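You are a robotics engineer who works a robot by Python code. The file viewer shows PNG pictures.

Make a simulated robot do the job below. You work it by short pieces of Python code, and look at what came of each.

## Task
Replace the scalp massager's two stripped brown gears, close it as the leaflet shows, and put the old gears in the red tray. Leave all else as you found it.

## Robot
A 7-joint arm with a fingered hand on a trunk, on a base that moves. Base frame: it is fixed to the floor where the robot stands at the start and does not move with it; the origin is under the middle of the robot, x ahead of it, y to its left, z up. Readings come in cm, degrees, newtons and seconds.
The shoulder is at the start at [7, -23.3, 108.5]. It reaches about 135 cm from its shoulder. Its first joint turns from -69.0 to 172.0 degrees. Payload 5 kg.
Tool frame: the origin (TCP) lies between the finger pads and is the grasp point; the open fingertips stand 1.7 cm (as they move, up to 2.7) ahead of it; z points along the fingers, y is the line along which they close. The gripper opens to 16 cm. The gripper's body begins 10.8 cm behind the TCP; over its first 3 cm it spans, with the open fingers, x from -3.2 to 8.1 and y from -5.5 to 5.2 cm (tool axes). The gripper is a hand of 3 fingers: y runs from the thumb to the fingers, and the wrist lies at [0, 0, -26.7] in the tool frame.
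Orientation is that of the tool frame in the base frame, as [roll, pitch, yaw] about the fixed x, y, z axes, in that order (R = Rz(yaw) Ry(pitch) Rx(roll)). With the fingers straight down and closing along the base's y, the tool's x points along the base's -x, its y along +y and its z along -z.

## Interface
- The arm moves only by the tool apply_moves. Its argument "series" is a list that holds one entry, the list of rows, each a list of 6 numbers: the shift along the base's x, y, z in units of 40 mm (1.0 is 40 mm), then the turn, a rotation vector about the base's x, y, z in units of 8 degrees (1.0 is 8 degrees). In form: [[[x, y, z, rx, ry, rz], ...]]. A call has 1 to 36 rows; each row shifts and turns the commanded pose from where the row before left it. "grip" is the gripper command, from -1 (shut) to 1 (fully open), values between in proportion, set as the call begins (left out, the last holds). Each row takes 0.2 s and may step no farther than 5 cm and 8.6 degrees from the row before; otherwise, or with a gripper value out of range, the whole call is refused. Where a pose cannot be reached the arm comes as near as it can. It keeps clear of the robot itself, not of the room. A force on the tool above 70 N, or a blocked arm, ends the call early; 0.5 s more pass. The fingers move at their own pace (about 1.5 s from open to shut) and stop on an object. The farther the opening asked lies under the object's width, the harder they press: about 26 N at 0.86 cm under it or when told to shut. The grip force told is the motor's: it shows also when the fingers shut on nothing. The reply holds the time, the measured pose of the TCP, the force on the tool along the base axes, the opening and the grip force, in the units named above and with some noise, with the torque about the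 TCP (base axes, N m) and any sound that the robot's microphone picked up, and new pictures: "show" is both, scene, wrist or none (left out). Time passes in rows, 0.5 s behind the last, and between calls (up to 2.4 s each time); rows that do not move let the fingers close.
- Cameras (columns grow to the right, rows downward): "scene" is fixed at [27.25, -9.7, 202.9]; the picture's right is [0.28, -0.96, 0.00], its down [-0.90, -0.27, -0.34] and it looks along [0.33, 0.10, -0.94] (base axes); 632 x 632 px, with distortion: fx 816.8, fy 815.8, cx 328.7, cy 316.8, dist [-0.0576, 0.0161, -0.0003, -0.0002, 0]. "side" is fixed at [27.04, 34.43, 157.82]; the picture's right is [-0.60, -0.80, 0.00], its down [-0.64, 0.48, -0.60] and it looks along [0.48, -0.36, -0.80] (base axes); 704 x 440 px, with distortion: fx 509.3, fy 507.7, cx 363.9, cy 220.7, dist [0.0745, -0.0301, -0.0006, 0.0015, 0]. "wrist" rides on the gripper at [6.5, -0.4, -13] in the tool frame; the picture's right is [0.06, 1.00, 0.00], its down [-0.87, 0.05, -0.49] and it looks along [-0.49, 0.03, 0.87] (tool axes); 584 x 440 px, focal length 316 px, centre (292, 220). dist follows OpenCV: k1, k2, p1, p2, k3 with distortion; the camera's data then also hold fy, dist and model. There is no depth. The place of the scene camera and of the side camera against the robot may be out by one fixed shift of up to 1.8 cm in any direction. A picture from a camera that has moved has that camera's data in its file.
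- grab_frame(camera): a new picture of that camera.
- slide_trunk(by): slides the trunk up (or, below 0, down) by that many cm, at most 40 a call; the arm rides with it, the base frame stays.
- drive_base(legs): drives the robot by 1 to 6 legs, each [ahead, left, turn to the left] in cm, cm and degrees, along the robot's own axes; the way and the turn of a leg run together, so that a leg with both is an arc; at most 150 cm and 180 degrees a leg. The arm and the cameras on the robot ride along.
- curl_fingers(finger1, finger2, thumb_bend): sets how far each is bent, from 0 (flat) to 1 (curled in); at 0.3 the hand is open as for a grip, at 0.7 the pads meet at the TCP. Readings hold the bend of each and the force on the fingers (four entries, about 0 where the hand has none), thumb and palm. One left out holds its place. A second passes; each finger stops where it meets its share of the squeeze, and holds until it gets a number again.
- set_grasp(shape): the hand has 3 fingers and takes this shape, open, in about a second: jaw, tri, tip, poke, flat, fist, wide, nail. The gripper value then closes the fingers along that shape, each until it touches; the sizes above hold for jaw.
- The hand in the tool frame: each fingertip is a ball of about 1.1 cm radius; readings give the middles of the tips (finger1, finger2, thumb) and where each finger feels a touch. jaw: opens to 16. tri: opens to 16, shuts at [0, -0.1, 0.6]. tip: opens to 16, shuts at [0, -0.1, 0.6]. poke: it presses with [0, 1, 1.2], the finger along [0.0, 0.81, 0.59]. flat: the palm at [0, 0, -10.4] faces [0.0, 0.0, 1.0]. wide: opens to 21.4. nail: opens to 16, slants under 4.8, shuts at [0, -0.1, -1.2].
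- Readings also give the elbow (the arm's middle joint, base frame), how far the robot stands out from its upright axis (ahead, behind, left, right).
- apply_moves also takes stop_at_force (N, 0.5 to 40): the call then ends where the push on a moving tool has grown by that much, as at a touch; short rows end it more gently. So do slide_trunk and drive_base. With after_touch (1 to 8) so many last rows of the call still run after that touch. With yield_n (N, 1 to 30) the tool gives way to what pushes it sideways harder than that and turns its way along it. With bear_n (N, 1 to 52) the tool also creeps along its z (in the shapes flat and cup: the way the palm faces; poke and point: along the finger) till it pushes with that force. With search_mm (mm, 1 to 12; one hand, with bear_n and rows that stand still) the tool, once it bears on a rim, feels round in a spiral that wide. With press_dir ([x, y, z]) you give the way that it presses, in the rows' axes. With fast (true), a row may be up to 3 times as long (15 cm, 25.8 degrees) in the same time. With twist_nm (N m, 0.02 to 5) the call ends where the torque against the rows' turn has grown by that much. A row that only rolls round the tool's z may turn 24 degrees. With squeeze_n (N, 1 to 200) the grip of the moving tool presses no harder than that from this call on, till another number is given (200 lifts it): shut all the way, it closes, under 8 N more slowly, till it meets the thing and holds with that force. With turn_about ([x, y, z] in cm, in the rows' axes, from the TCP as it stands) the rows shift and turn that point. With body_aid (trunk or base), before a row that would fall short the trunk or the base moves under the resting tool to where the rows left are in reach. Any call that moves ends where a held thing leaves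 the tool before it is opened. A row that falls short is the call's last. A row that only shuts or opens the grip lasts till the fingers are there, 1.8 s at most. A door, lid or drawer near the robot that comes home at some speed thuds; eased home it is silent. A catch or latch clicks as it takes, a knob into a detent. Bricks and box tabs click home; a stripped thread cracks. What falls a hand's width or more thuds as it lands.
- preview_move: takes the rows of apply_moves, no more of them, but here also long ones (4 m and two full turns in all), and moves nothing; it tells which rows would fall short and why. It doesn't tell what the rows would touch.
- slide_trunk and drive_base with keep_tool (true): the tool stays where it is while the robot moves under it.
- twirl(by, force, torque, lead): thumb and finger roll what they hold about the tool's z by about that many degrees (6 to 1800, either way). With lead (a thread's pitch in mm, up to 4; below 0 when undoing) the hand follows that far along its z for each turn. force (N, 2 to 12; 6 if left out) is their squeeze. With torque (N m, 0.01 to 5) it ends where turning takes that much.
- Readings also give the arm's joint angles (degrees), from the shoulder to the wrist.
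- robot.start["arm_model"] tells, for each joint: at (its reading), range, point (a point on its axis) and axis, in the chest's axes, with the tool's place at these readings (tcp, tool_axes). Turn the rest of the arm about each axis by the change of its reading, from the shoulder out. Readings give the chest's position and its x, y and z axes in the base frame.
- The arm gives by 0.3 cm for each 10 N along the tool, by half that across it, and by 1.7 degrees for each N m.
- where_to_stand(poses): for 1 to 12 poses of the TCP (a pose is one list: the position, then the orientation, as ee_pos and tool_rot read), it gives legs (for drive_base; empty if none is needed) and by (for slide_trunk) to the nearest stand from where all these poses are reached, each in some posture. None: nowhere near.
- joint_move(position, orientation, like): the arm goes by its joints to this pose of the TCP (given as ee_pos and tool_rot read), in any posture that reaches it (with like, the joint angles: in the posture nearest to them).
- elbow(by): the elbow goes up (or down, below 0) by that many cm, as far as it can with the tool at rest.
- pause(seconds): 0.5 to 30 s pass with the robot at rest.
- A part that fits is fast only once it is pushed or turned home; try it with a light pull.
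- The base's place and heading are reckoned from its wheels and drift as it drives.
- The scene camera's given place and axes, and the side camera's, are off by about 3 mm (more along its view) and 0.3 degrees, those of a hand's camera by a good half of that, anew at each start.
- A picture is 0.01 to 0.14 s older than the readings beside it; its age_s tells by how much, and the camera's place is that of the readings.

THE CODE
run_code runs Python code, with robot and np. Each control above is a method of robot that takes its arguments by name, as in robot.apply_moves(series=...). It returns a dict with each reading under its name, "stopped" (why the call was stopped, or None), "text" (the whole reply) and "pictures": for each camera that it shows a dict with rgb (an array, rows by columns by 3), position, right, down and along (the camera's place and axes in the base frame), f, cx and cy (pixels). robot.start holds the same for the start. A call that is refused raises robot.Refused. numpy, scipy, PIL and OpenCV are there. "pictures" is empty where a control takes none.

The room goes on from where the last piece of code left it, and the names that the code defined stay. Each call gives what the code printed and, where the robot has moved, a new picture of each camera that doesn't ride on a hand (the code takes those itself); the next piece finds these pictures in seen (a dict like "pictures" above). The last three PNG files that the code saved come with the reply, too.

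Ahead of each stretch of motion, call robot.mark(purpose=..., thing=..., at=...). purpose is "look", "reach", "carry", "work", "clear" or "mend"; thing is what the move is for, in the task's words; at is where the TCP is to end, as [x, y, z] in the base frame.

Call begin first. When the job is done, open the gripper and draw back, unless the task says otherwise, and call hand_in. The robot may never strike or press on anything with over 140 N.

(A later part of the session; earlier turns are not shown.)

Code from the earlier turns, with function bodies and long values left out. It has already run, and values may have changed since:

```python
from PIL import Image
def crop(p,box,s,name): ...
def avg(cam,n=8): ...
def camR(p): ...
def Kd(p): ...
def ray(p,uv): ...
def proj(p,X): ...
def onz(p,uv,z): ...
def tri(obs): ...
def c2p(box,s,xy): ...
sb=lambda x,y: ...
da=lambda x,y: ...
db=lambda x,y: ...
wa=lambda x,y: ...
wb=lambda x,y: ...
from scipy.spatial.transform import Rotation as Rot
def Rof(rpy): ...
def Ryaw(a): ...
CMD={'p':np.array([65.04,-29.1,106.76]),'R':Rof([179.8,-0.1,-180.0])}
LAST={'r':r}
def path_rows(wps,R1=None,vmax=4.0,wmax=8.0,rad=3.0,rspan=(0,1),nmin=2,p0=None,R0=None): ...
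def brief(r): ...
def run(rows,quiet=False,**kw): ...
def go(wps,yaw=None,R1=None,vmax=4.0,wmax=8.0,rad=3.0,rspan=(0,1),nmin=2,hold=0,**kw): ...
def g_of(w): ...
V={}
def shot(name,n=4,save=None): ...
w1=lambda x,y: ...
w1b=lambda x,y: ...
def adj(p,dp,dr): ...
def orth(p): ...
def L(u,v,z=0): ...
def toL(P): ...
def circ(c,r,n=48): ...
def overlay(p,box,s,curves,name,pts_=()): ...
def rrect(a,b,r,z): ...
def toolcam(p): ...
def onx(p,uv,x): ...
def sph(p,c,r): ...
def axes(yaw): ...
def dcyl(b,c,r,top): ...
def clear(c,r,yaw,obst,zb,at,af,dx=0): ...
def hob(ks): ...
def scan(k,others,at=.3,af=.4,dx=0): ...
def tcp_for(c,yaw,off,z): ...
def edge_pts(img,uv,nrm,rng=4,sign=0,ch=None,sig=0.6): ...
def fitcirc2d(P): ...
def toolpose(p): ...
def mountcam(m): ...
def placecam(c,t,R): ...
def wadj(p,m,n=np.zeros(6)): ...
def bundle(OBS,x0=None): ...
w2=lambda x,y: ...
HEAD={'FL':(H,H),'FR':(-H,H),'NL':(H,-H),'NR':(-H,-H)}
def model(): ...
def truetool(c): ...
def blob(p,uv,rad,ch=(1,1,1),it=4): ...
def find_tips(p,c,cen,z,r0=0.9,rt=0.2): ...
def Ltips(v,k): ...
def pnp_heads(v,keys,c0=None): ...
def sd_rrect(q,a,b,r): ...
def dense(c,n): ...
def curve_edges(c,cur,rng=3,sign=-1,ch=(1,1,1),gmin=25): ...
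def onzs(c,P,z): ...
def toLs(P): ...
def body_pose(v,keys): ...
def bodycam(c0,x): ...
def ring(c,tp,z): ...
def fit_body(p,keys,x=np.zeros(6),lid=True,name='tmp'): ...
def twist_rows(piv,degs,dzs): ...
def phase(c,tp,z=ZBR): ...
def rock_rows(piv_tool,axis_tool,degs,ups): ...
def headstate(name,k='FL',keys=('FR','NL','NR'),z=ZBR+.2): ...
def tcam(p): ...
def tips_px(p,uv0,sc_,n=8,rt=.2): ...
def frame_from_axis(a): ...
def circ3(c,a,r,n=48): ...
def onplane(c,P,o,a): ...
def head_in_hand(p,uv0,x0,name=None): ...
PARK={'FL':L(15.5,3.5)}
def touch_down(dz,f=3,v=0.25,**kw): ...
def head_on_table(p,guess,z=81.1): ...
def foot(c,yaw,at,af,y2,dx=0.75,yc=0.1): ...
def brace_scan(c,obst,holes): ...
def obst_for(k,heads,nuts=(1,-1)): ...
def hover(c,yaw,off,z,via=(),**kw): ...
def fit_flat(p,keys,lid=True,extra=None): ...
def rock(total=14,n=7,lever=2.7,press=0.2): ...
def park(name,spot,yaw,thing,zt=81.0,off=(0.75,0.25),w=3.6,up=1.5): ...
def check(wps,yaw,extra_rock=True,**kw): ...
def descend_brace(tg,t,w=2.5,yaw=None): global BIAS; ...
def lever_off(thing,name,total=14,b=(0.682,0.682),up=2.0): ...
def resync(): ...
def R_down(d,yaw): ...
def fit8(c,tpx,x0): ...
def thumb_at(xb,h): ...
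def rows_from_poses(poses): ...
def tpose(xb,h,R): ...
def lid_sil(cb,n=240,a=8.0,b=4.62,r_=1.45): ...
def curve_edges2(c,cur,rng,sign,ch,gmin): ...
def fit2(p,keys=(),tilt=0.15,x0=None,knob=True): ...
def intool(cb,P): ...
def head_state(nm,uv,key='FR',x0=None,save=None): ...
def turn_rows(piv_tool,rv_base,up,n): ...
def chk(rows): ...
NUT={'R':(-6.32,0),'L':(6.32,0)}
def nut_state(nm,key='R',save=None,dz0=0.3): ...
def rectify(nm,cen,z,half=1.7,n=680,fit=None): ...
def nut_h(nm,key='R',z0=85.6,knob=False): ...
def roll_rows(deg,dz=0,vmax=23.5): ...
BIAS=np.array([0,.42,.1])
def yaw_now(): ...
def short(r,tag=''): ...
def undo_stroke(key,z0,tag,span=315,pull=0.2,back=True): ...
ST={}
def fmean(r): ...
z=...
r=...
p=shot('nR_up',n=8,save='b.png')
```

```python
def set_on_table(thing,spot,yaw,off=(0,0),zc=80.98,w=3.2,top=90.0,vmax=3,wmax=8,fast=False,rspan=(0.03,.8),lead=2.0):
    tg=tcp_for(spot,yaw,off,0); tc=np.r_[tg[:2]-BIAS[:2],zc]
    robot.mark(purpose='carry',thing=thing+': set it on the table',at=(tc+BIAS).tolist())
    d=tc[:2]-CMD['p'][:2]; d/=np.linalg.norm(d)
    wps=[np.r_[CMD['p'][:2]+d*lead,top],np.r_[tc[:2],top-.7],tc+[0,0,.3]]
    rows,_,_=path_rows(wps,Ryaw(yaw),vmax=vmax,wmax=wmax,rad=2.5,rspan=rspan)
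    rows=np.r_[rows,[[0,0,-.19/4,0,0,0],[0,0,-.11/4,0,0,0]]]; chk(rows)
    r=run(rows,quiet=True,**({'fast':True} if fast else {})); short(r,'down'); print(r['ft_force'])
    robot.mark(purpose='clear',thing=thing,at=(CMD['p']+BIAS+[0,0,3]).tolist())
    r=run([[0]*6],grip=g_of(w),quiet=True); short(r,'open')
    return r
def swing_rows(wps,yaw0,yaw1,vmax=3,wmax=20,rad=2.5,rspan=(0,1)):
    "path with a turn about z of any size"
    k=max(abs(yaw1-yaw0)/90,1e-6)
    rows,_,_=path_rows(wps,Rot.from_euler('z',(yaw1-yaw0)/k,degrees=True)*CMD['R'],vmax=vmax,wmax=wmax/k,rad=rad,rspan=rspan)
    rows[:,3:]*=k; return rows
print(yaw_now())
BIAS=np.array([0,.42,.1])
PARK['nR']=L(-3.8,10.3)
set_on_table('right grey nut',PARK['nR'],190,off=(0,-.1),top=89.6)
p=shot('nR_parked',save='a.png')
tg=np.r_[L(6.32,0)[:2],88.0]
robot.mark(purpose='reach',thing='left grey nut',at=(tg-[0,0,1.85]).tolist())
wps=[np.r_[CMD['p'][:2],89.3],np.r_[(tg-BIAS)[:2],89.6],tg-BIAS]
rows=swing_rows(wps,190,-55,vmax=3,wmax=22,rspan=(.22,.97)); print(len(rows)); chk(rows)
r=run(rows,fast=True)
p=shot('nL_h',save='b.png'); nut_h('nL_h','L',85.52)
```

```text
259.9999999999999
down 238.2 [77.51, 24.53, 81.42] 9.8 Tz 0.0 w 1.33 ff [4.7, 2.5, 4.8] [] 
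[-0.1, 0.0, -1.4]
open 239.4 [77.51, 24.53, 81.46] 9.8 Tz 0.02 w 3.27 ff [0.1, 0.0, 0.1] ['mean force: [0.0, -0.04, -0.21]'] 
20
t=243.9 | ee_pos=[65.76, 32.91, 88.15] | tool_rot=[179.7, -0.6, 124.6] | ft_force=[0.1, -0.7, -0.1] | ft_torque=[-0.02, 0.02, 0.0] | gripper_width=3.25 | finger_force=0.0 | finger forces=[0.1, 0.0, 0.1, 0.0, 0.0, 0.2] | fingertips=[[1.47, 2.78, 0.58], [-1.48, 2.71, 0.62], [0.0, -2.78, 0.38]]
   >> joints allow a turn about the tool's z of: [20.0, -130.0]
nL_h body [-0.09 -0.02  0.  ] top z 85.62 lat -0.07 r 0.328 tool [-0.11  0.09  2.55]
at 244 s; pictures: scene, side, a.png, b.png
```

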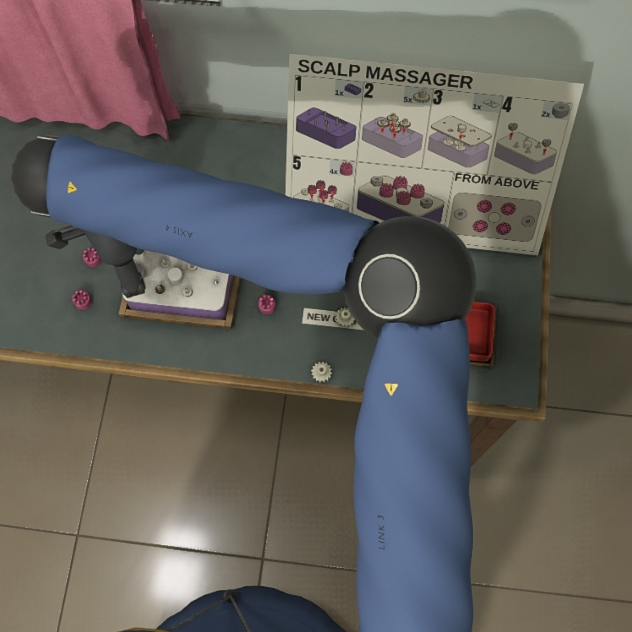

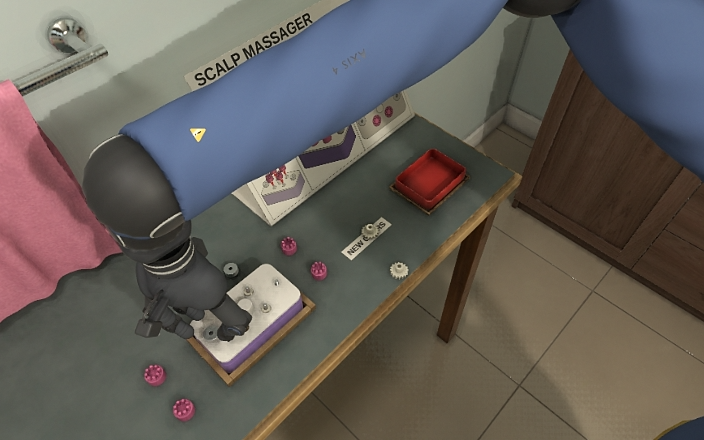

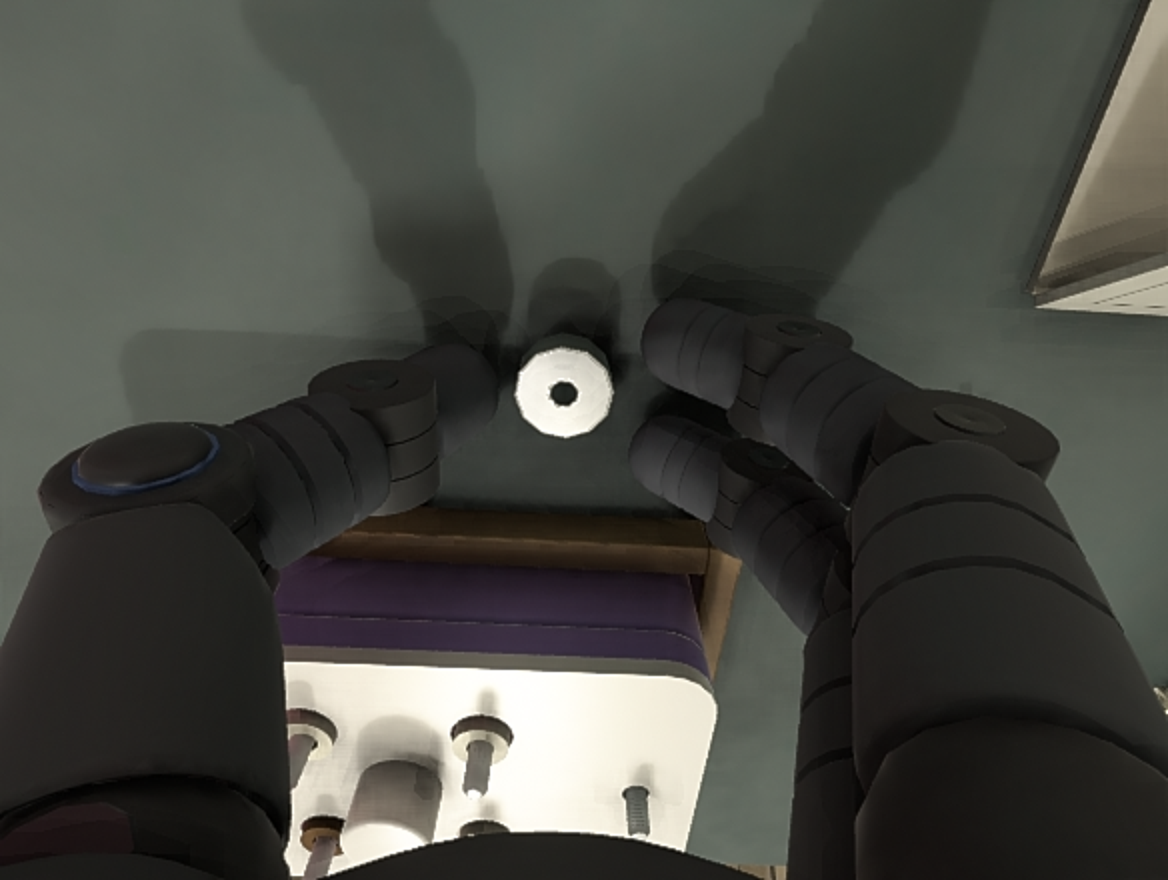

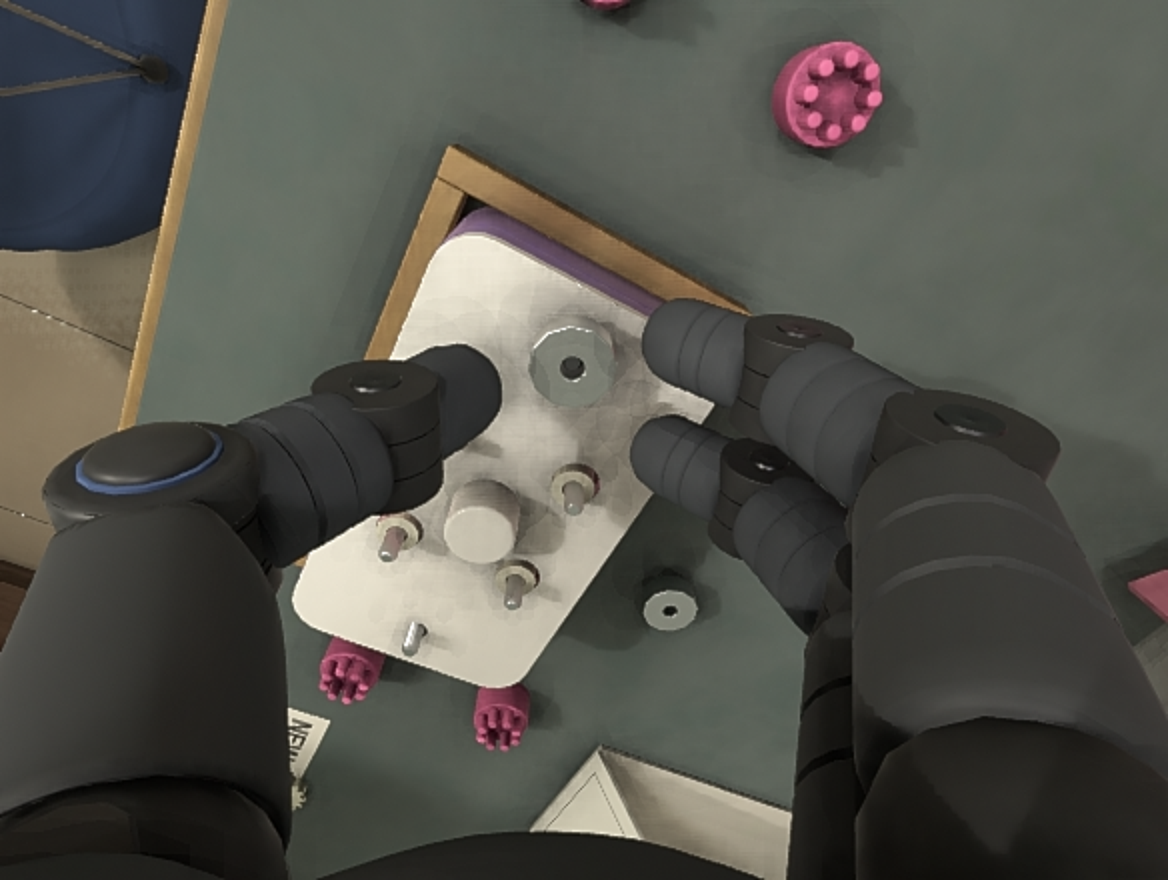

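```python
z,cb,t=nut_h('nL_h','L',85.52); print(LAST['r']['joint angles'], t-CMD['p'])
BIAS=t-CMD['p']
d=np.r_[L(6.32,0)[:2]-t[:2],86.17-t[2]]; print(d)
rows0=np.array([np.r_[d[:2]*.7,d[2]*.3,0,0,0],np.r_[d[:2]*.3,d[2]*.4,0,0,0],np.r_[0,0,d[2]*.22,0,0,0],np.r_[0,0,d[2]*.08,0,0,0]])/4
print(robot.preview_move(series=[np.r_[rows0,roll_rows(315)].tolist()])['text'])
print(robot.start['arm_model'])
```

```text
nL_h body [-0.09 -0.02  0.  ] top z 85.62 lat -0.07 r 0.328 tool [-0.11  0.09  2.55]
[118.8, -11.0, -106.2, 84.7, -69.8, 29.9, 152.7] [-0.13209209  0.42342696  0.27445664]
[ 0.13209209 -0.00342696 -2.00445664]
every row is in reach
fingertips at the last pose, as now bent (base frame): [[68.8, 33.9, 85.6], [68.3, 30.9, 85.6], [63.1, 33.4, 85.8]]
{'at': [144.93, 42.93, -122.99, 112.67, -83.71, 37.55, 60.21], 'range': [[-66.0, 170.0], [-23.0, 147.0], [-147.0, 147.0], [2.0, 144.0], [-84.0, 84.0], [-115.0, 115.0], [-172.0, 172.0]], 'point': [[6.62, -14.07, 0.14], [6.62, -22.86, 0.17], [13.67, -34.29, 10.34], [33.04, -58.65, 34.66], [59.04, -24.96, 33.18], [64.07, -27.87, 25.76], [64.11, -27.91, 20.26]], 'axis': [[0.0, -1.0, 0.0042], [0.8205, -0.0024, -0.5717], [0.4186, -0.6785, 0.6036], [-0.4762, 0.402, 0.7821], [0.6843, -0.3892, 0.6167], [0.4967, 0.8679, -0.0035], [0.0062, -0.0075, -1.0]], 'slides': [False, False, False, False, False, False, False], 'tcp': [64.24, -28.07, -0.91], 'tool_axes': [[-1.0, -0.0001, -0.0062], [-0.0001, 1.0, -0.0075], [0.0062, -0.0075, -1.0]]}
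at 244 s; pictures: scene, side
```

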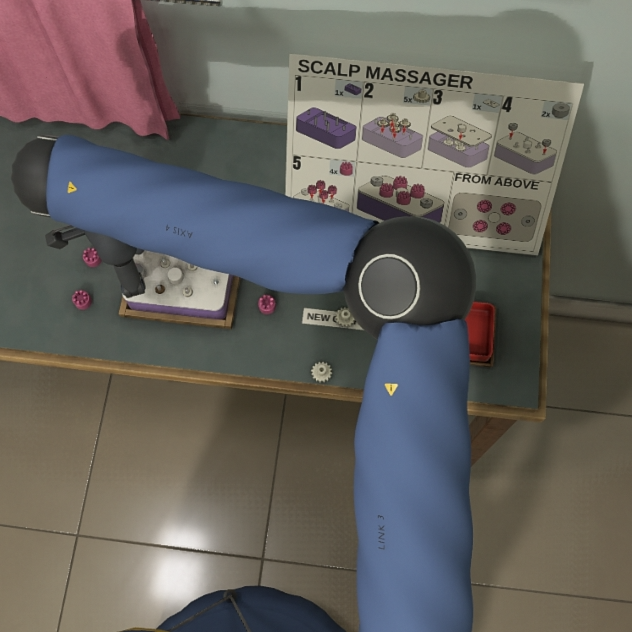

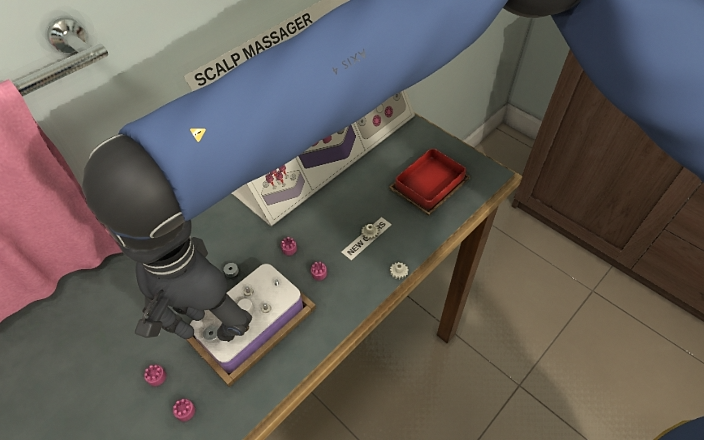

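```python
r=run(rows0,grip=g_of(2.8))
p=shot('nL_s1'); z,cb,t=nut_h('nL_s1','L',85.55)
robot.mark(purpose='work',thing='left grey nut: unscrew it',at=(CMD['p']+BIAS).tolist())
rows=np.r_[np.zeros((1,6)),[[0,0,0,0,0,5/8]],roll_rows(310,.05)]
r=run(rows,grip=-1,squeeze_n=12,twist_nm=.5,quiet=True); short(r,'turn'); print(r['ft_force'])
if not r['stopped']:
    r=run(np.r_[np.zeros((1,6)),roll_rows(-315)],grip=g_of(2.8),quiet=True); short(r,'back')
    p=shot('nL_s2',save='b.png'); z,cb,t=nut_h('nL_s2','L',85.65)
    Image.fromarray(np.hstack([rectify(nm,(6.32,0),85.55,fit=fit2(V[nm],[],knob=False)) for nm in ['nL_s1','nL_s2']])).save('a.png')
```

```text
t=245.0 | ee_pos=[65.83, 32.97, 86.21] | tool_rot=[179.6, -0.6, 124.7] | ft_force=[-0.2, -0.3, -0.2] | ft_torque=[0.01, 0.0, 0.02] | gripper_width=2.69 | finger_force=0.0 | finger forces=[0.0, 0.0, 0.0, 0.0, 0.0, 0.1] | fingertips=[[1.49, 2.34, 0.74], [-1.43, 2.31, 0.69], [0.05, -2.61, 0.51]]
   >> joints allow a turn about the tool's z of: [20.0, -130.0]
nL_s1 body [-0.04 -0.04  0.05] top z 85.61 lat -0.07 r 0.330 tool [-0.08  0.02  0.59]
turn 249.9 [65.8, 32.96, 86.2] 79.6 Tz -0.01 w 1.14 ff [6.6, 7.2, 9.9] [] 
[0.2, -0.3, 0.4]
back 254.6 [65.84, 32.95, 86.21] 124.4 Tz 0.0 w 2.8 ff [0.0, 0.0, 0.0] [] 
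nL_s2 body [-0.15 -0.01  0.01] top z 85.70 lat -0.07 r 0.327 tool [-0.04  0.03  0.52]
at 255 s; pictures: scene, side, b.png, a.png
```

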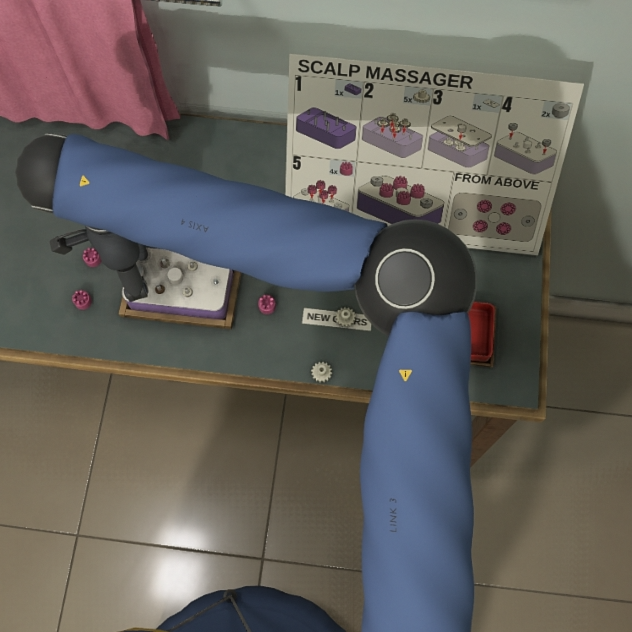

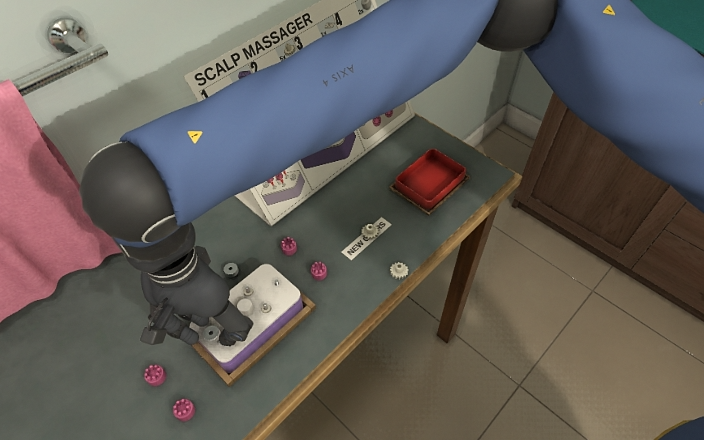

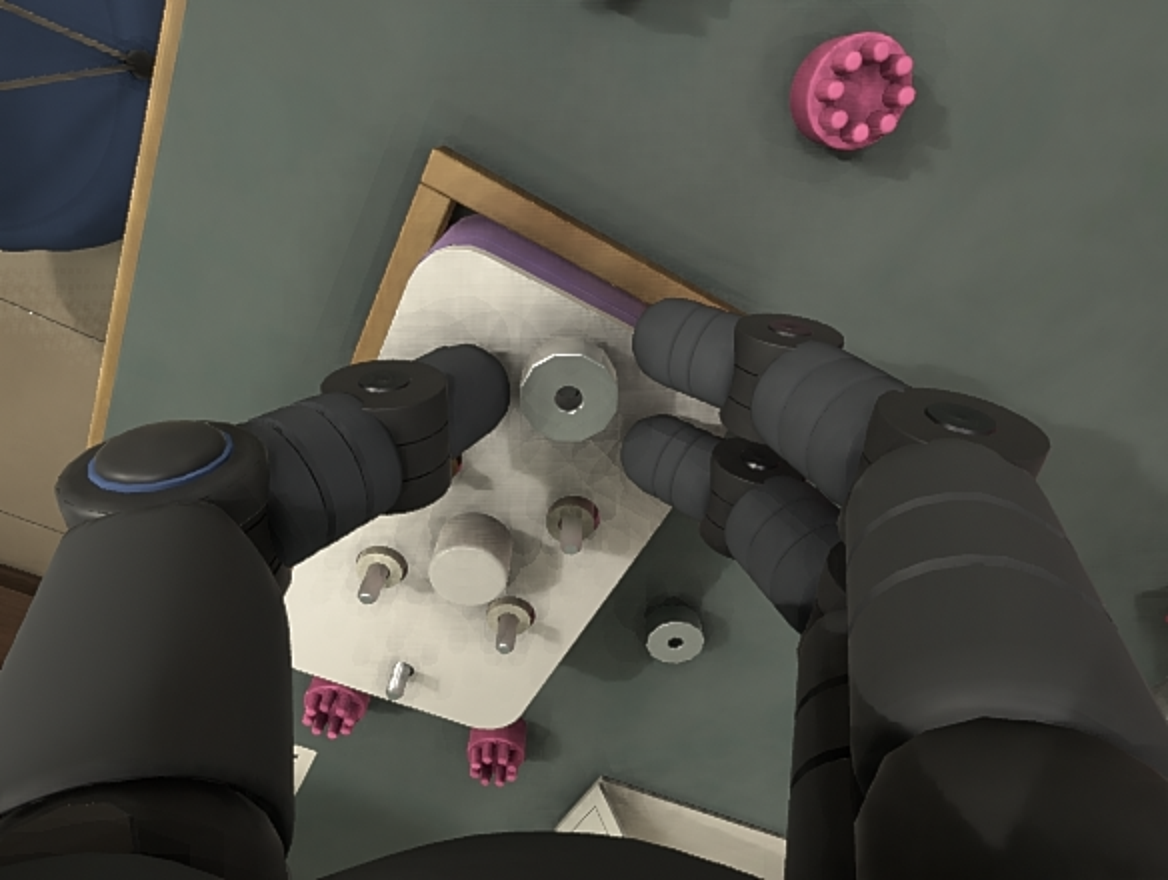

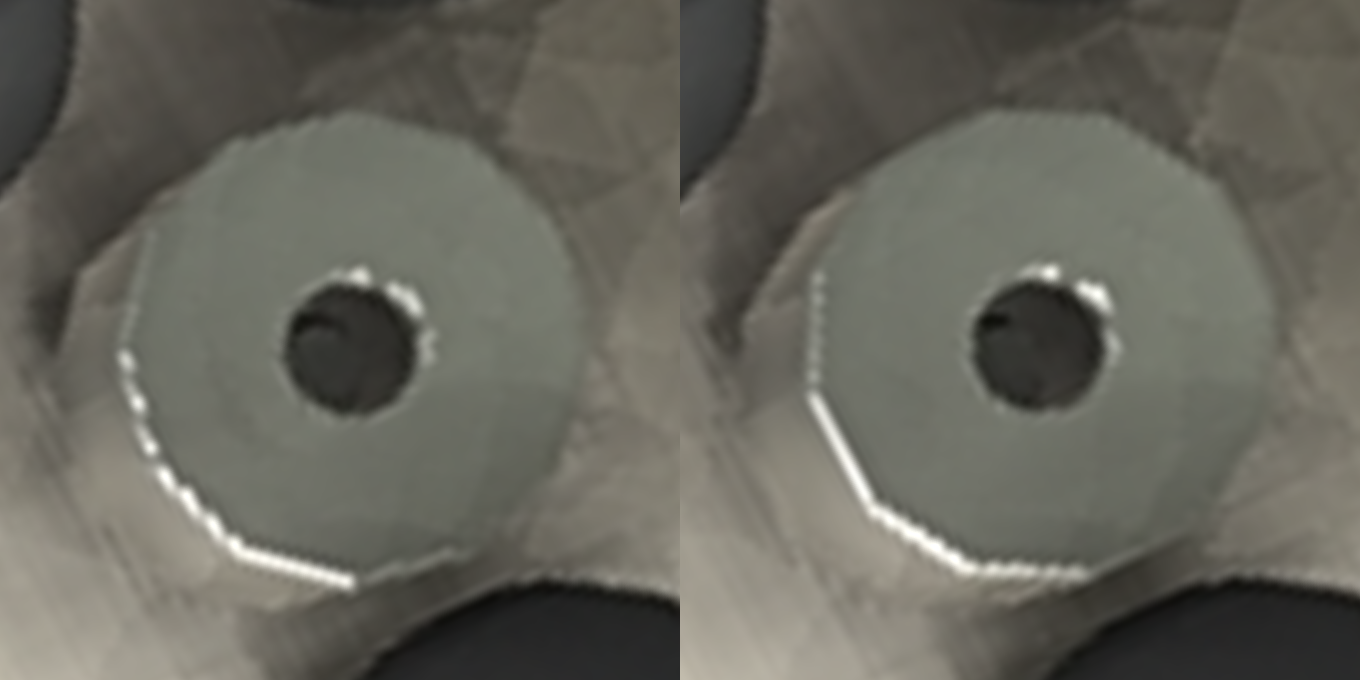

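```python
def turn_call(span,dz,pull=0,sq=9,**kw):
    rows=np.r_[np.zeros((1,6)),roll_rows(span,dz)]
    if pull: rows=np.r_[rows,[[0,0,pull/4,0,0,0]],np.zeros((3,6))]
    r=run(rows,grip=-1,squeeze_n=sq,quiet=True,**kw); short(r,'turn'); return r
def back_call(span,dz=0,w=2.8):
    r=run(np.r_[np.zeros((1,6)),roll_rows(span,dz)],grip=g_of(w),quiet=True); short(r,'back'); return r
for i in range(2,8):
    pull=.17 if i>=5 else 0
    r=turn_call(315,.04 if i<4 else .08,pull,twist_nm=.5)
    if r['stopped'] or 'heard' in r['text'] or (pull and fmean(r)[2]>-.9): break
    back_call(-315,-pull)
    p=shot('nL_s%d'%(i+1)); z,cb,t=nut_h('nL_s%d'%(i+1),'L',z+.09)
    if np.linalg.norm(L(6.32,0)[:2]-t[:2])>.25: print('off centre'); break
print(i)
p=shot('nL_se',save='b.png')
```

```text
turn 259.6 [65.8, 32.96, 86.2] 79.8 Tz -0.02 w 1.16 ff [5.5, 6.1, 7.5] [] 
back 264.3 [65.87, 32.99, 86.17] 124.4 Tz 0.0 w 2.82 ff [0.0, 0.0, 0.0] [] 
nL_s3 body [-0.16 -0.04  0.01] top z 85.78 lat -0.06 r 0.326 tool [-0.09 -0.05  0.4 ]
turn 269.5 [65.86, 32.95, 86.21] 79.8 Tz -0.02 w 1.28 ff [5.6, 5.8, 7.4] [] 
back 274.2 [65.86, 32.98, 86.33] 124.3 Tz 0.01 w 2.89 ff [0.1, 0.0, 0.1] [] 
nL_s4 body [-0.08  0.05  0.12] top z 85.91 lat -0.07 r 0.323 tool [-0.06  0.1   0.29]
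turn 279.5 [65.92, 32.85, 86.22] 79.8 Tz 0.0 w 1.37 ff [4.6, 2.5, 3.7] [] 
back 284.2 [65.84, 32.87, 86.36] 124.3 Tz -0.03 w 2.87 ff [0.0, 0.0, 0.0] [] 
nL_s5 body [-0.1  -0.05  0.03] top z 85.98 lat -0.08 r 0.324 tool [-0.01  0.09  0.36]
turn 289.2 [65.93, 32.79, 86.58] 79.5 Tz -0.02 w 1.26 ff [4.4, 2.9, 4.8] ['mean force: [0.26, -0.51, -0.49]'] 
5
at 289 s; pictures: scene, side, b.png
```

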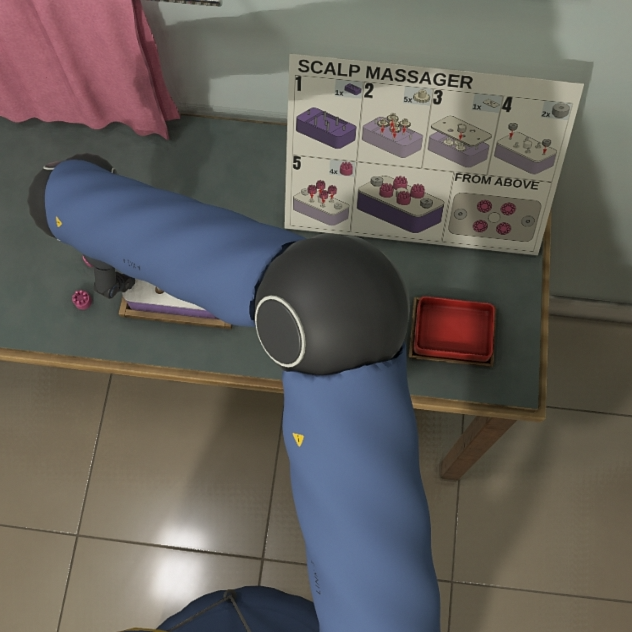

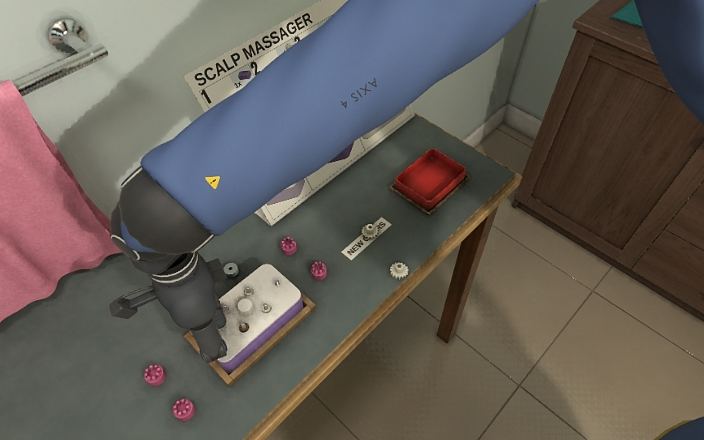

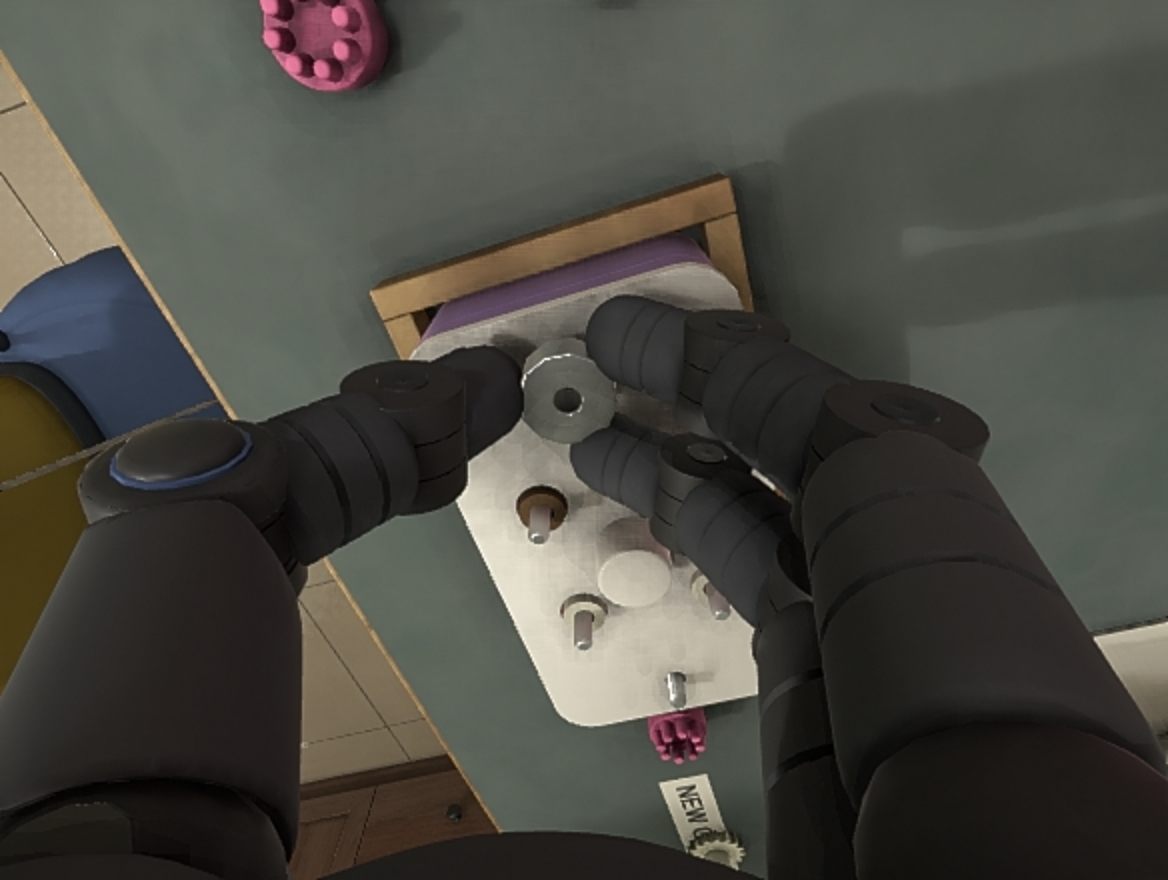

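```python
robot.mark(purpose='carry',thing='left grey nut: lift it off its stud',at=(CMD['p']+BIAS+[0,0,2]).tolist())
r=run([[0,0,.15/4,0,0,0],[0,0,.2/4,0,0,0]])
assert r['ft_force'][2]>-1.5
BIAS=np.array([-.1,.42,.3])
PARK['nL']=L(4.2,10.3); tg=tcp_for(PARK['nL'],190,(0,-.1),81.45)
robot.mark(purpose='carry',thing='left grey nut: set it on the table',at=(tg-[0,0,.4]).tolist())
wps=[CMD['p']+[0,0,2.8],np.r_[(tg-BIAS)[:2],89.2],tg-BIAS]
rows,_,_=path_rows(wps,Ryaw(190),vmax=2.5,rad=1.6,rspan=(.12,.85)); rows=np.r_[[[0,0,.3/4,0,0,0]],rows]; rows[1:4,2]-=.1/4; chk(rows)
r=run(rows)
dz=81.13-r['ee_pos'][2]
r=run([[0,0,dz/4,0,0,0]])
robot.mark(purpose='clear',thing='left grey nut',at=(CMD['p']+BIAS+[0,0,3]).tolist())
r=run([[0]*6],grip=g_of(3.1),quiet=True); short(r,'open')
p=shot('nL_parked',save='a.png')
tg=tcp_for(L(0,0),159.8,(0.8,-0.11),88.2)
robot.mark(purpose='reach',thing='white lid: its knob',at=(tg-[0,0,2.05]).tolist())
wps=[np.r_[CMD['p'][:2],89.3],np.r_[(tg-BIAS)[:2],89.5],tg-BIAS]
rows,_,_=path_rows(wps,Ryaw(159.8),vmax=3,rad=2.2,rspan=(.25,.9)); chk(rows)
r=run(rows)
p=shot('lid_h',n=6,save='b.png'); x,cb,t=fit2(p); print(np.round(x,2),np.round(intool(cb,L(0,0,85.52)),2))
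for k,h in HEAD.items(): print(k,np.round(intool(cb,L(*h,85.65)),2))
```

```text
t=289.9 | ee_pos=[65.85, 32.8, 87.06] | tool_rot=[179.7, -0.4, 79.4] | ft_force=[0.4, -0.8, 0.0] | ft_torque=[-0.02, 0.02, 0.01] | gripper_width=1.27 | finger_force=5.7 | finger forces=[4.4, 2.9, 0.0, 0.0, 4.8, 0.0] | fingertips=[[1.53, 1.34, 0.72], [-1.51, 1.13, 0.55], [0.0, -2.24, 0.4]]
   >> touch: [[1.04, 0.73, 0.61], [-0.82, 0.62, 0.59], [-0.2, -1.27, 0.41]]
   >> joints allow a turn about the tool's z of: [340.0, 0.0]
t=293.7 | ee_pos=[76.36, 32.42, 81.37] | tool_rot=[180.0, -0.3, 9.6] | ft_force=[0.1, -0.1, 0.3] | ft_torque=[0.03, -0.01, 0.02] | gripper_width=1.36 | finger_force=8.5 | finger forces=[6.0, 3.5, 0.1, 0.1, 7.0, 0.0] | fingertips=[[1.46, 1.28, 0.58], [-1.48, 1.29, 0.53], [-0.03, -2.03, 0.41]]
   >> touch: [[1.05, 0.69, 0.64], [-0.82, 0.63, 0.65], [-0.18, -1.01, 0.42]]
   >> joints allow a turn about the tool's z of: [280.0, -80.0]
t=294.3 | ee_pos=[76.41, 32.48, 81.3] | tool_rot=[180.0, -0.3, 9.6] | ft_force=[-1.3, -0.1, -1.3] | ft_torque=[0.01, 0.01, 0.0] | gripper_width=1.36 | finger_force=8.8 | finger forces=[5.8, 3.5, 0.0, 0.0, 6.9, 0.0] | fingertips=[[1.46, 1.28, 0.58], [-1.48, 1.29, 0.53], [-0.03, -2.03, 0.41]]
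   >> touch: [[0.92, 0.69, 0.62], [-0.84, 0.63, 0.53], [-0.08, -1.12, 0.39]]
   >> joints allow a turn about the tool's z of: [280.0, -80.0]
open 295.6 [76.42, 32.47, 81.33] 9.6 Tz 0.01 w 3.0 ff [0.1, 0.1, 0.1] ['mean force: [-0.09, -0.01, -0.41]'] 
t=298.0 | ee_pos=[66.17, 26.63, 88.13] | tool_rot=[179.8, -0.3, -20.6] | ft_force=[-0.2, -1.0, 0.4] | ft_torque=[0.0, -0.02, 0.0] | gripper_width=3.06 | finger_force=0.0 | finger forces=[0.0, 0.1, 0.0, 0.0, 0.1, 0.1] | fingertips=[[1.52, 2.67, 0.82], [-1.53, 2.59, 0.59], [0.01, -2.72, 0.46]]
   >> joints allow a turn about the tool's z of: [230.0, -120.0]
[-0.09  0.05  0.07 -0.08 -0.14 -0.18] [ 0.7  -0.37  2.59]
FL [ 1.49 -3.38  2.46]
FR [3.71 0.42 2.47]
NL [-2.31 -1.16  2.45]
NR [-0.09  2.64  2.47]
at 298 s; pictures: scene, side, a.png, b.png
```

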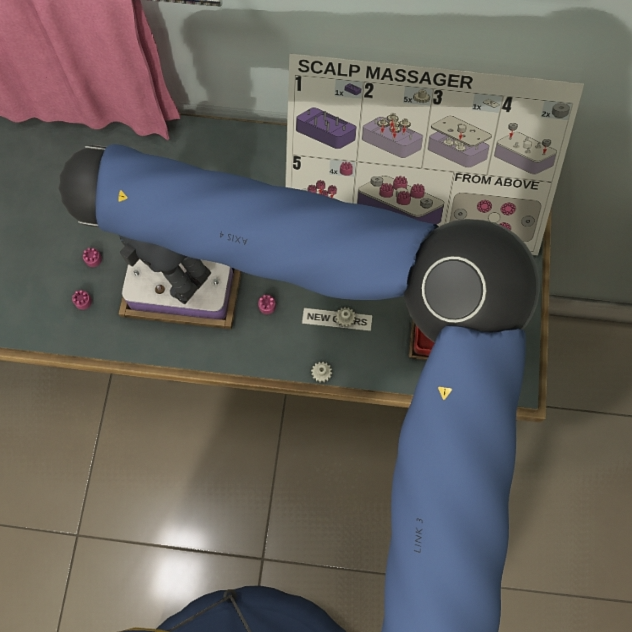

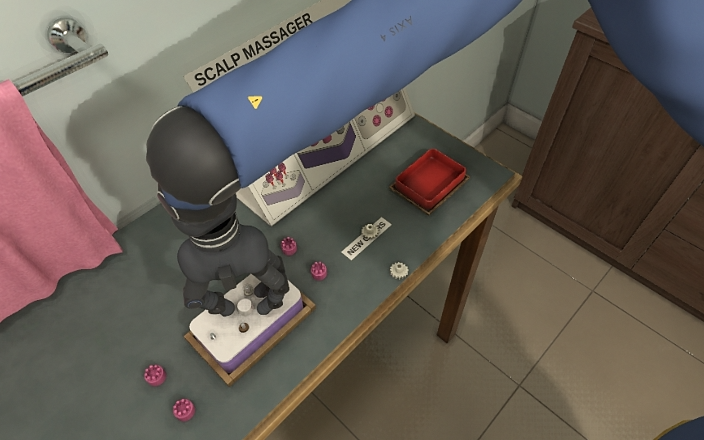

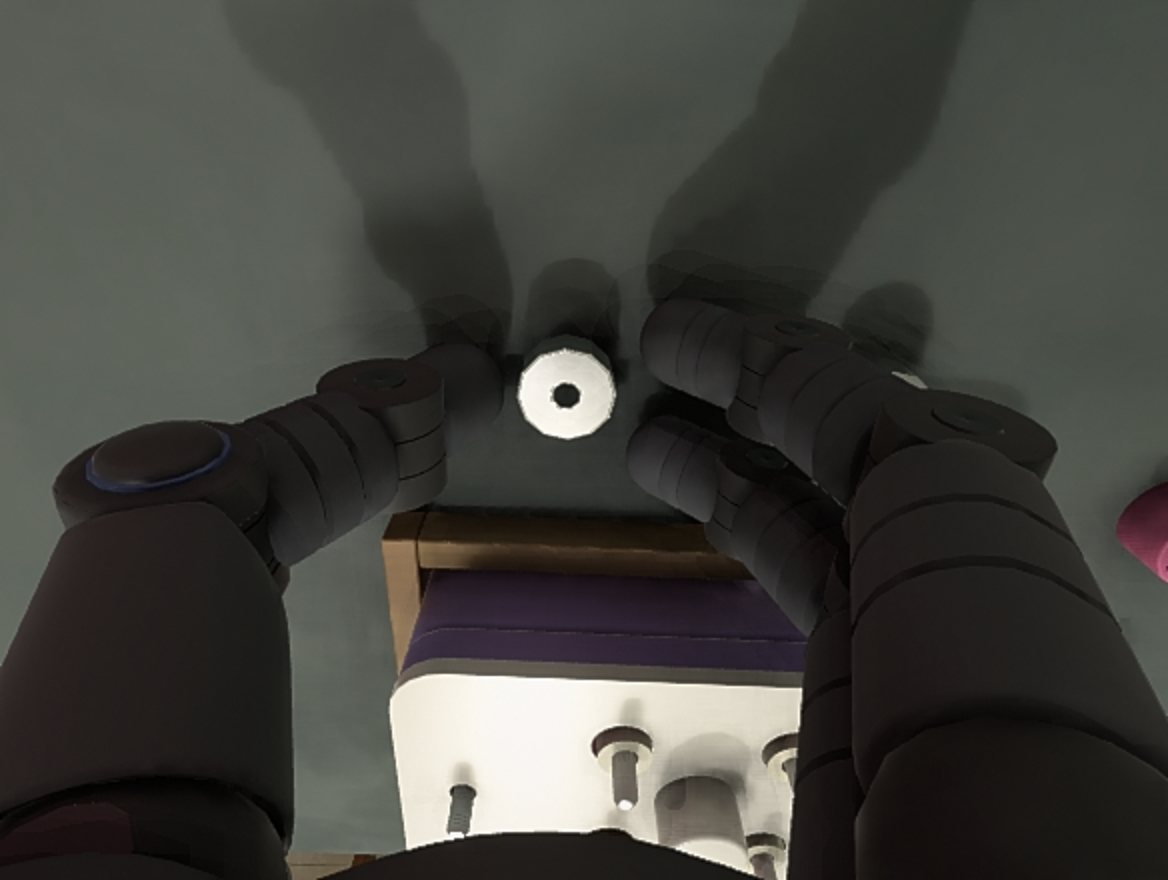

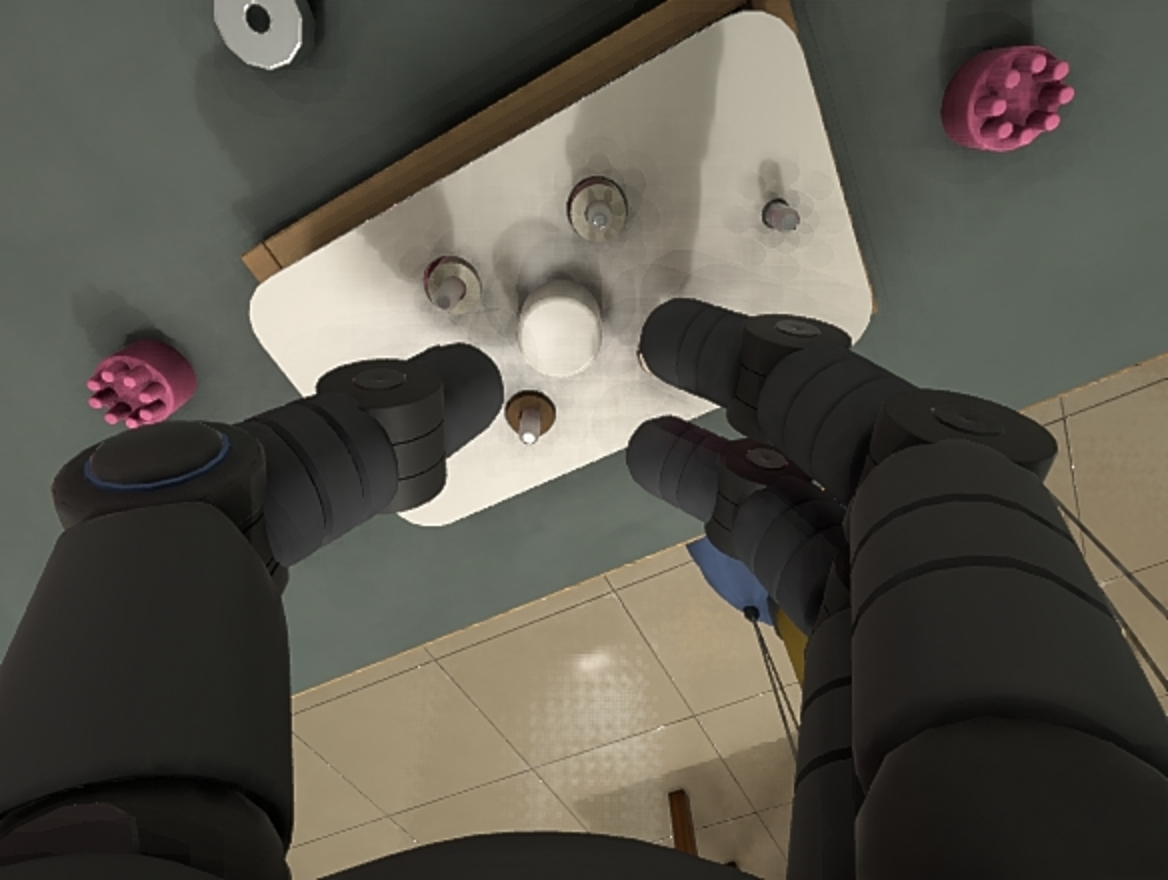

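```python
BIAS=t-CMD['p']; print(BIAS)
tg=tcp_for(L(0,0),160.3,(0.8,-0.11),86.13)
r=go([tg-BIAS+[0,0,1.5],tg-BIAS],yaw=160.3,rspan=(0,.4),vmax=0.6,rad=.3,grip=g_of(2.65),stop_at_force=5)
if not r['stopped']:
    r=run([[0]*6],grip=g_of(1.25),squeeze_n=9)
p=shot('lid_g',n=6,save='b.png'); x,cb,t=fit2(p,knob=False); print(np.round(x,2),np.round(intool(cb,L(0,0,85.52)),2))
```

```text
[-0.09654374  0.14994049  0.21389992]
t=299.4 | ee_pos=[66.09, 27.04, 86.18] | tool_rot=[179.7, -0.2, -20.0] | ft_force=[-0.9, 0.1, 0.1] | ft_torque=[-0.01, -0.02, 0.0] | gripper_width=2.71 | finger_force=0.0 | finger forces=[0.1, 0.0, 0.0, 0.0, 0.0, 0.0] | fingertips=[[1.58, 2.38, 0.63], [-1.51, 2.43, 0.63], [-0.03, -2.48, 0.47]]
   >> joints allow a turn about the tool's z of: [230.0, -120.0]
t=300.8 | ee_pos=[66.09, 27.04, 86.19] | tool_rot=[179.7, -0.2, -20.0] | ft_force=[0.1, 0.5, 0.3] | ft_torque=[0.0, -0.01, -0.01] | gripper_width=1.5 | finger_force=8.7 | finger forces=[5.2, 0.0, 0.0, 0.1, 5.8, 0.1] | fingertips=[[1.56, 2.04, 0.6], [-1.48, 1.38, 0.5], [0.02, -1.83, 0.46]]
   >> mean force: [0.26, 0.42, 0.15]
   >> touch: [[1.13, 1.2, 0.68], -, [0.45, -0.86, 0.42]]
   >> joints allow a turn about the tool's z of: [230.0, -120.0]
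[-0.21  0.03  0.07  0.13 -0.01  0.65] [0.85 0.03 0.66]
at 301 s; pictures: scene, side, b.png
```

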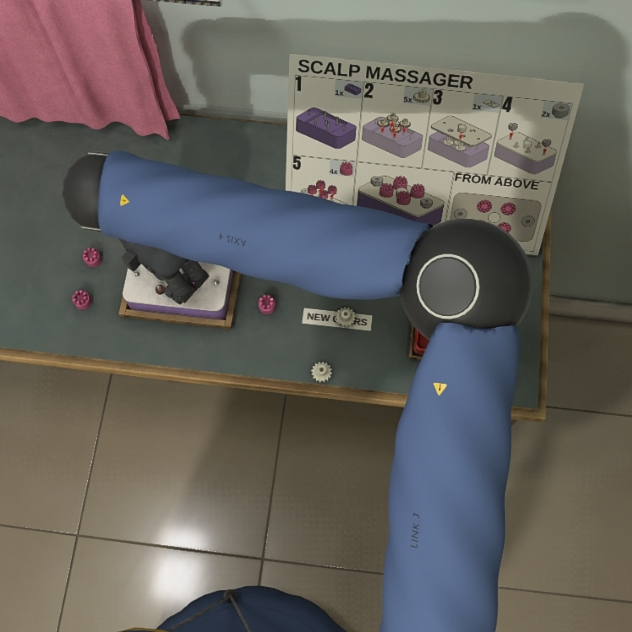

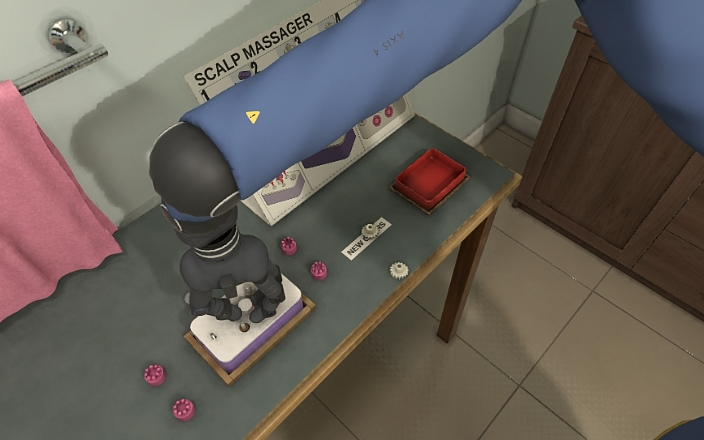

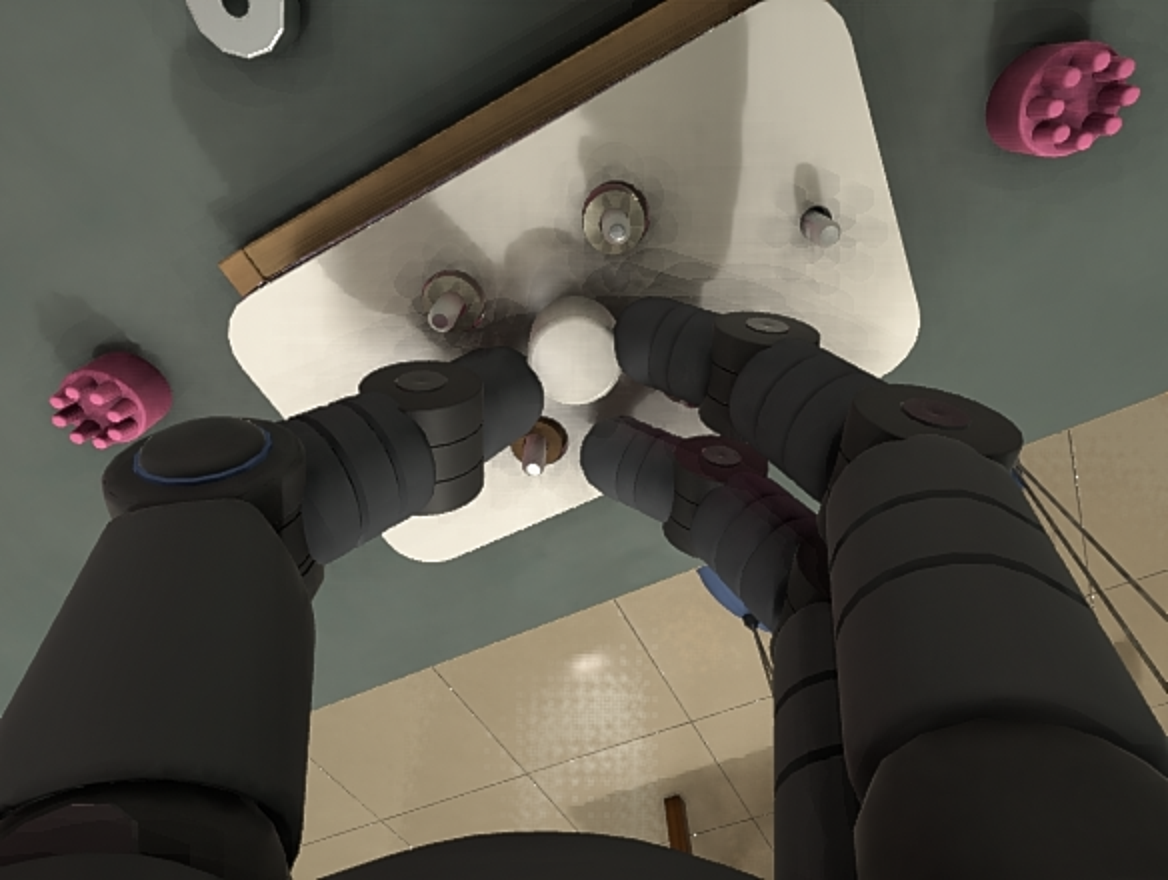

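```python
robot.mark(purpose='carry',thing='white lid: lift it off',at=(CMD['p']+BIAS+[0,0,3.2]).tolist())
r=run([[0,0,d/4,0,0,0] for d in (.1,.2,.25,.25)])
p=shot('lid_l1',save='a.png')
if r['ft_force'][2]>-2 and min(r['finger forces'][0],r['finger forces'][4])>3:
    r=go([CMD['p']+[0,0,2.4]],vmax=.6)
p=shot('lid_l2',n=6,save='b.png')
```

```text
t=302.1 | ee_pos=[66.19, 27.06, 87.11] | tool_rot=[179.8, -0.2, -20.0] | ft_force=[-0.1, 0.1, -1.9] | ft_torque=[-0.01, 0.0, 0.04] | gripper_width=1.45 | finger_force=6.2 | finger forces=[4.2, 0.0, 0.0, 0.0, 4.6, 0.1] | fingertips=[[1.48, 1.95, 0.66], [-1.56, 1.53, 0.48], [0.0, -1.9, 0.51]]
   >> touch: [[1.22, 1.22, 0.74], -, [0.39, -0.79, 0.5]]
   >> joints allow a turn about the tool's z of: [230.0, -120.0]
t=303.6 | ee_pos=[66.18, 27.15, 89.37] | tool_rot=[179.8, -0.1, -20.0] | ft_force=[0.0, -0.3, -1.4] | ft_torque=[0.0, 0.04, -0.02] | gripper_width=1.37 | finger_force=5.1 | finger forces=[4.3, 0.1, 0.1, 0.0, 4.2, 0.0] | fingertips=[[1.5, 1.96, 0.76], [-1.56, 1.53, 0.48], [0.0, -1.9, 0.51]]
   >> touch: [[1.19, 1.12, 0.74], -, [0.38, -0.89, 0.51]]
   >> joints allow a turn about the tool's z of: [240.0, -120.0]
at 304 s; pictures: scene, side, a.png, b.png
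```

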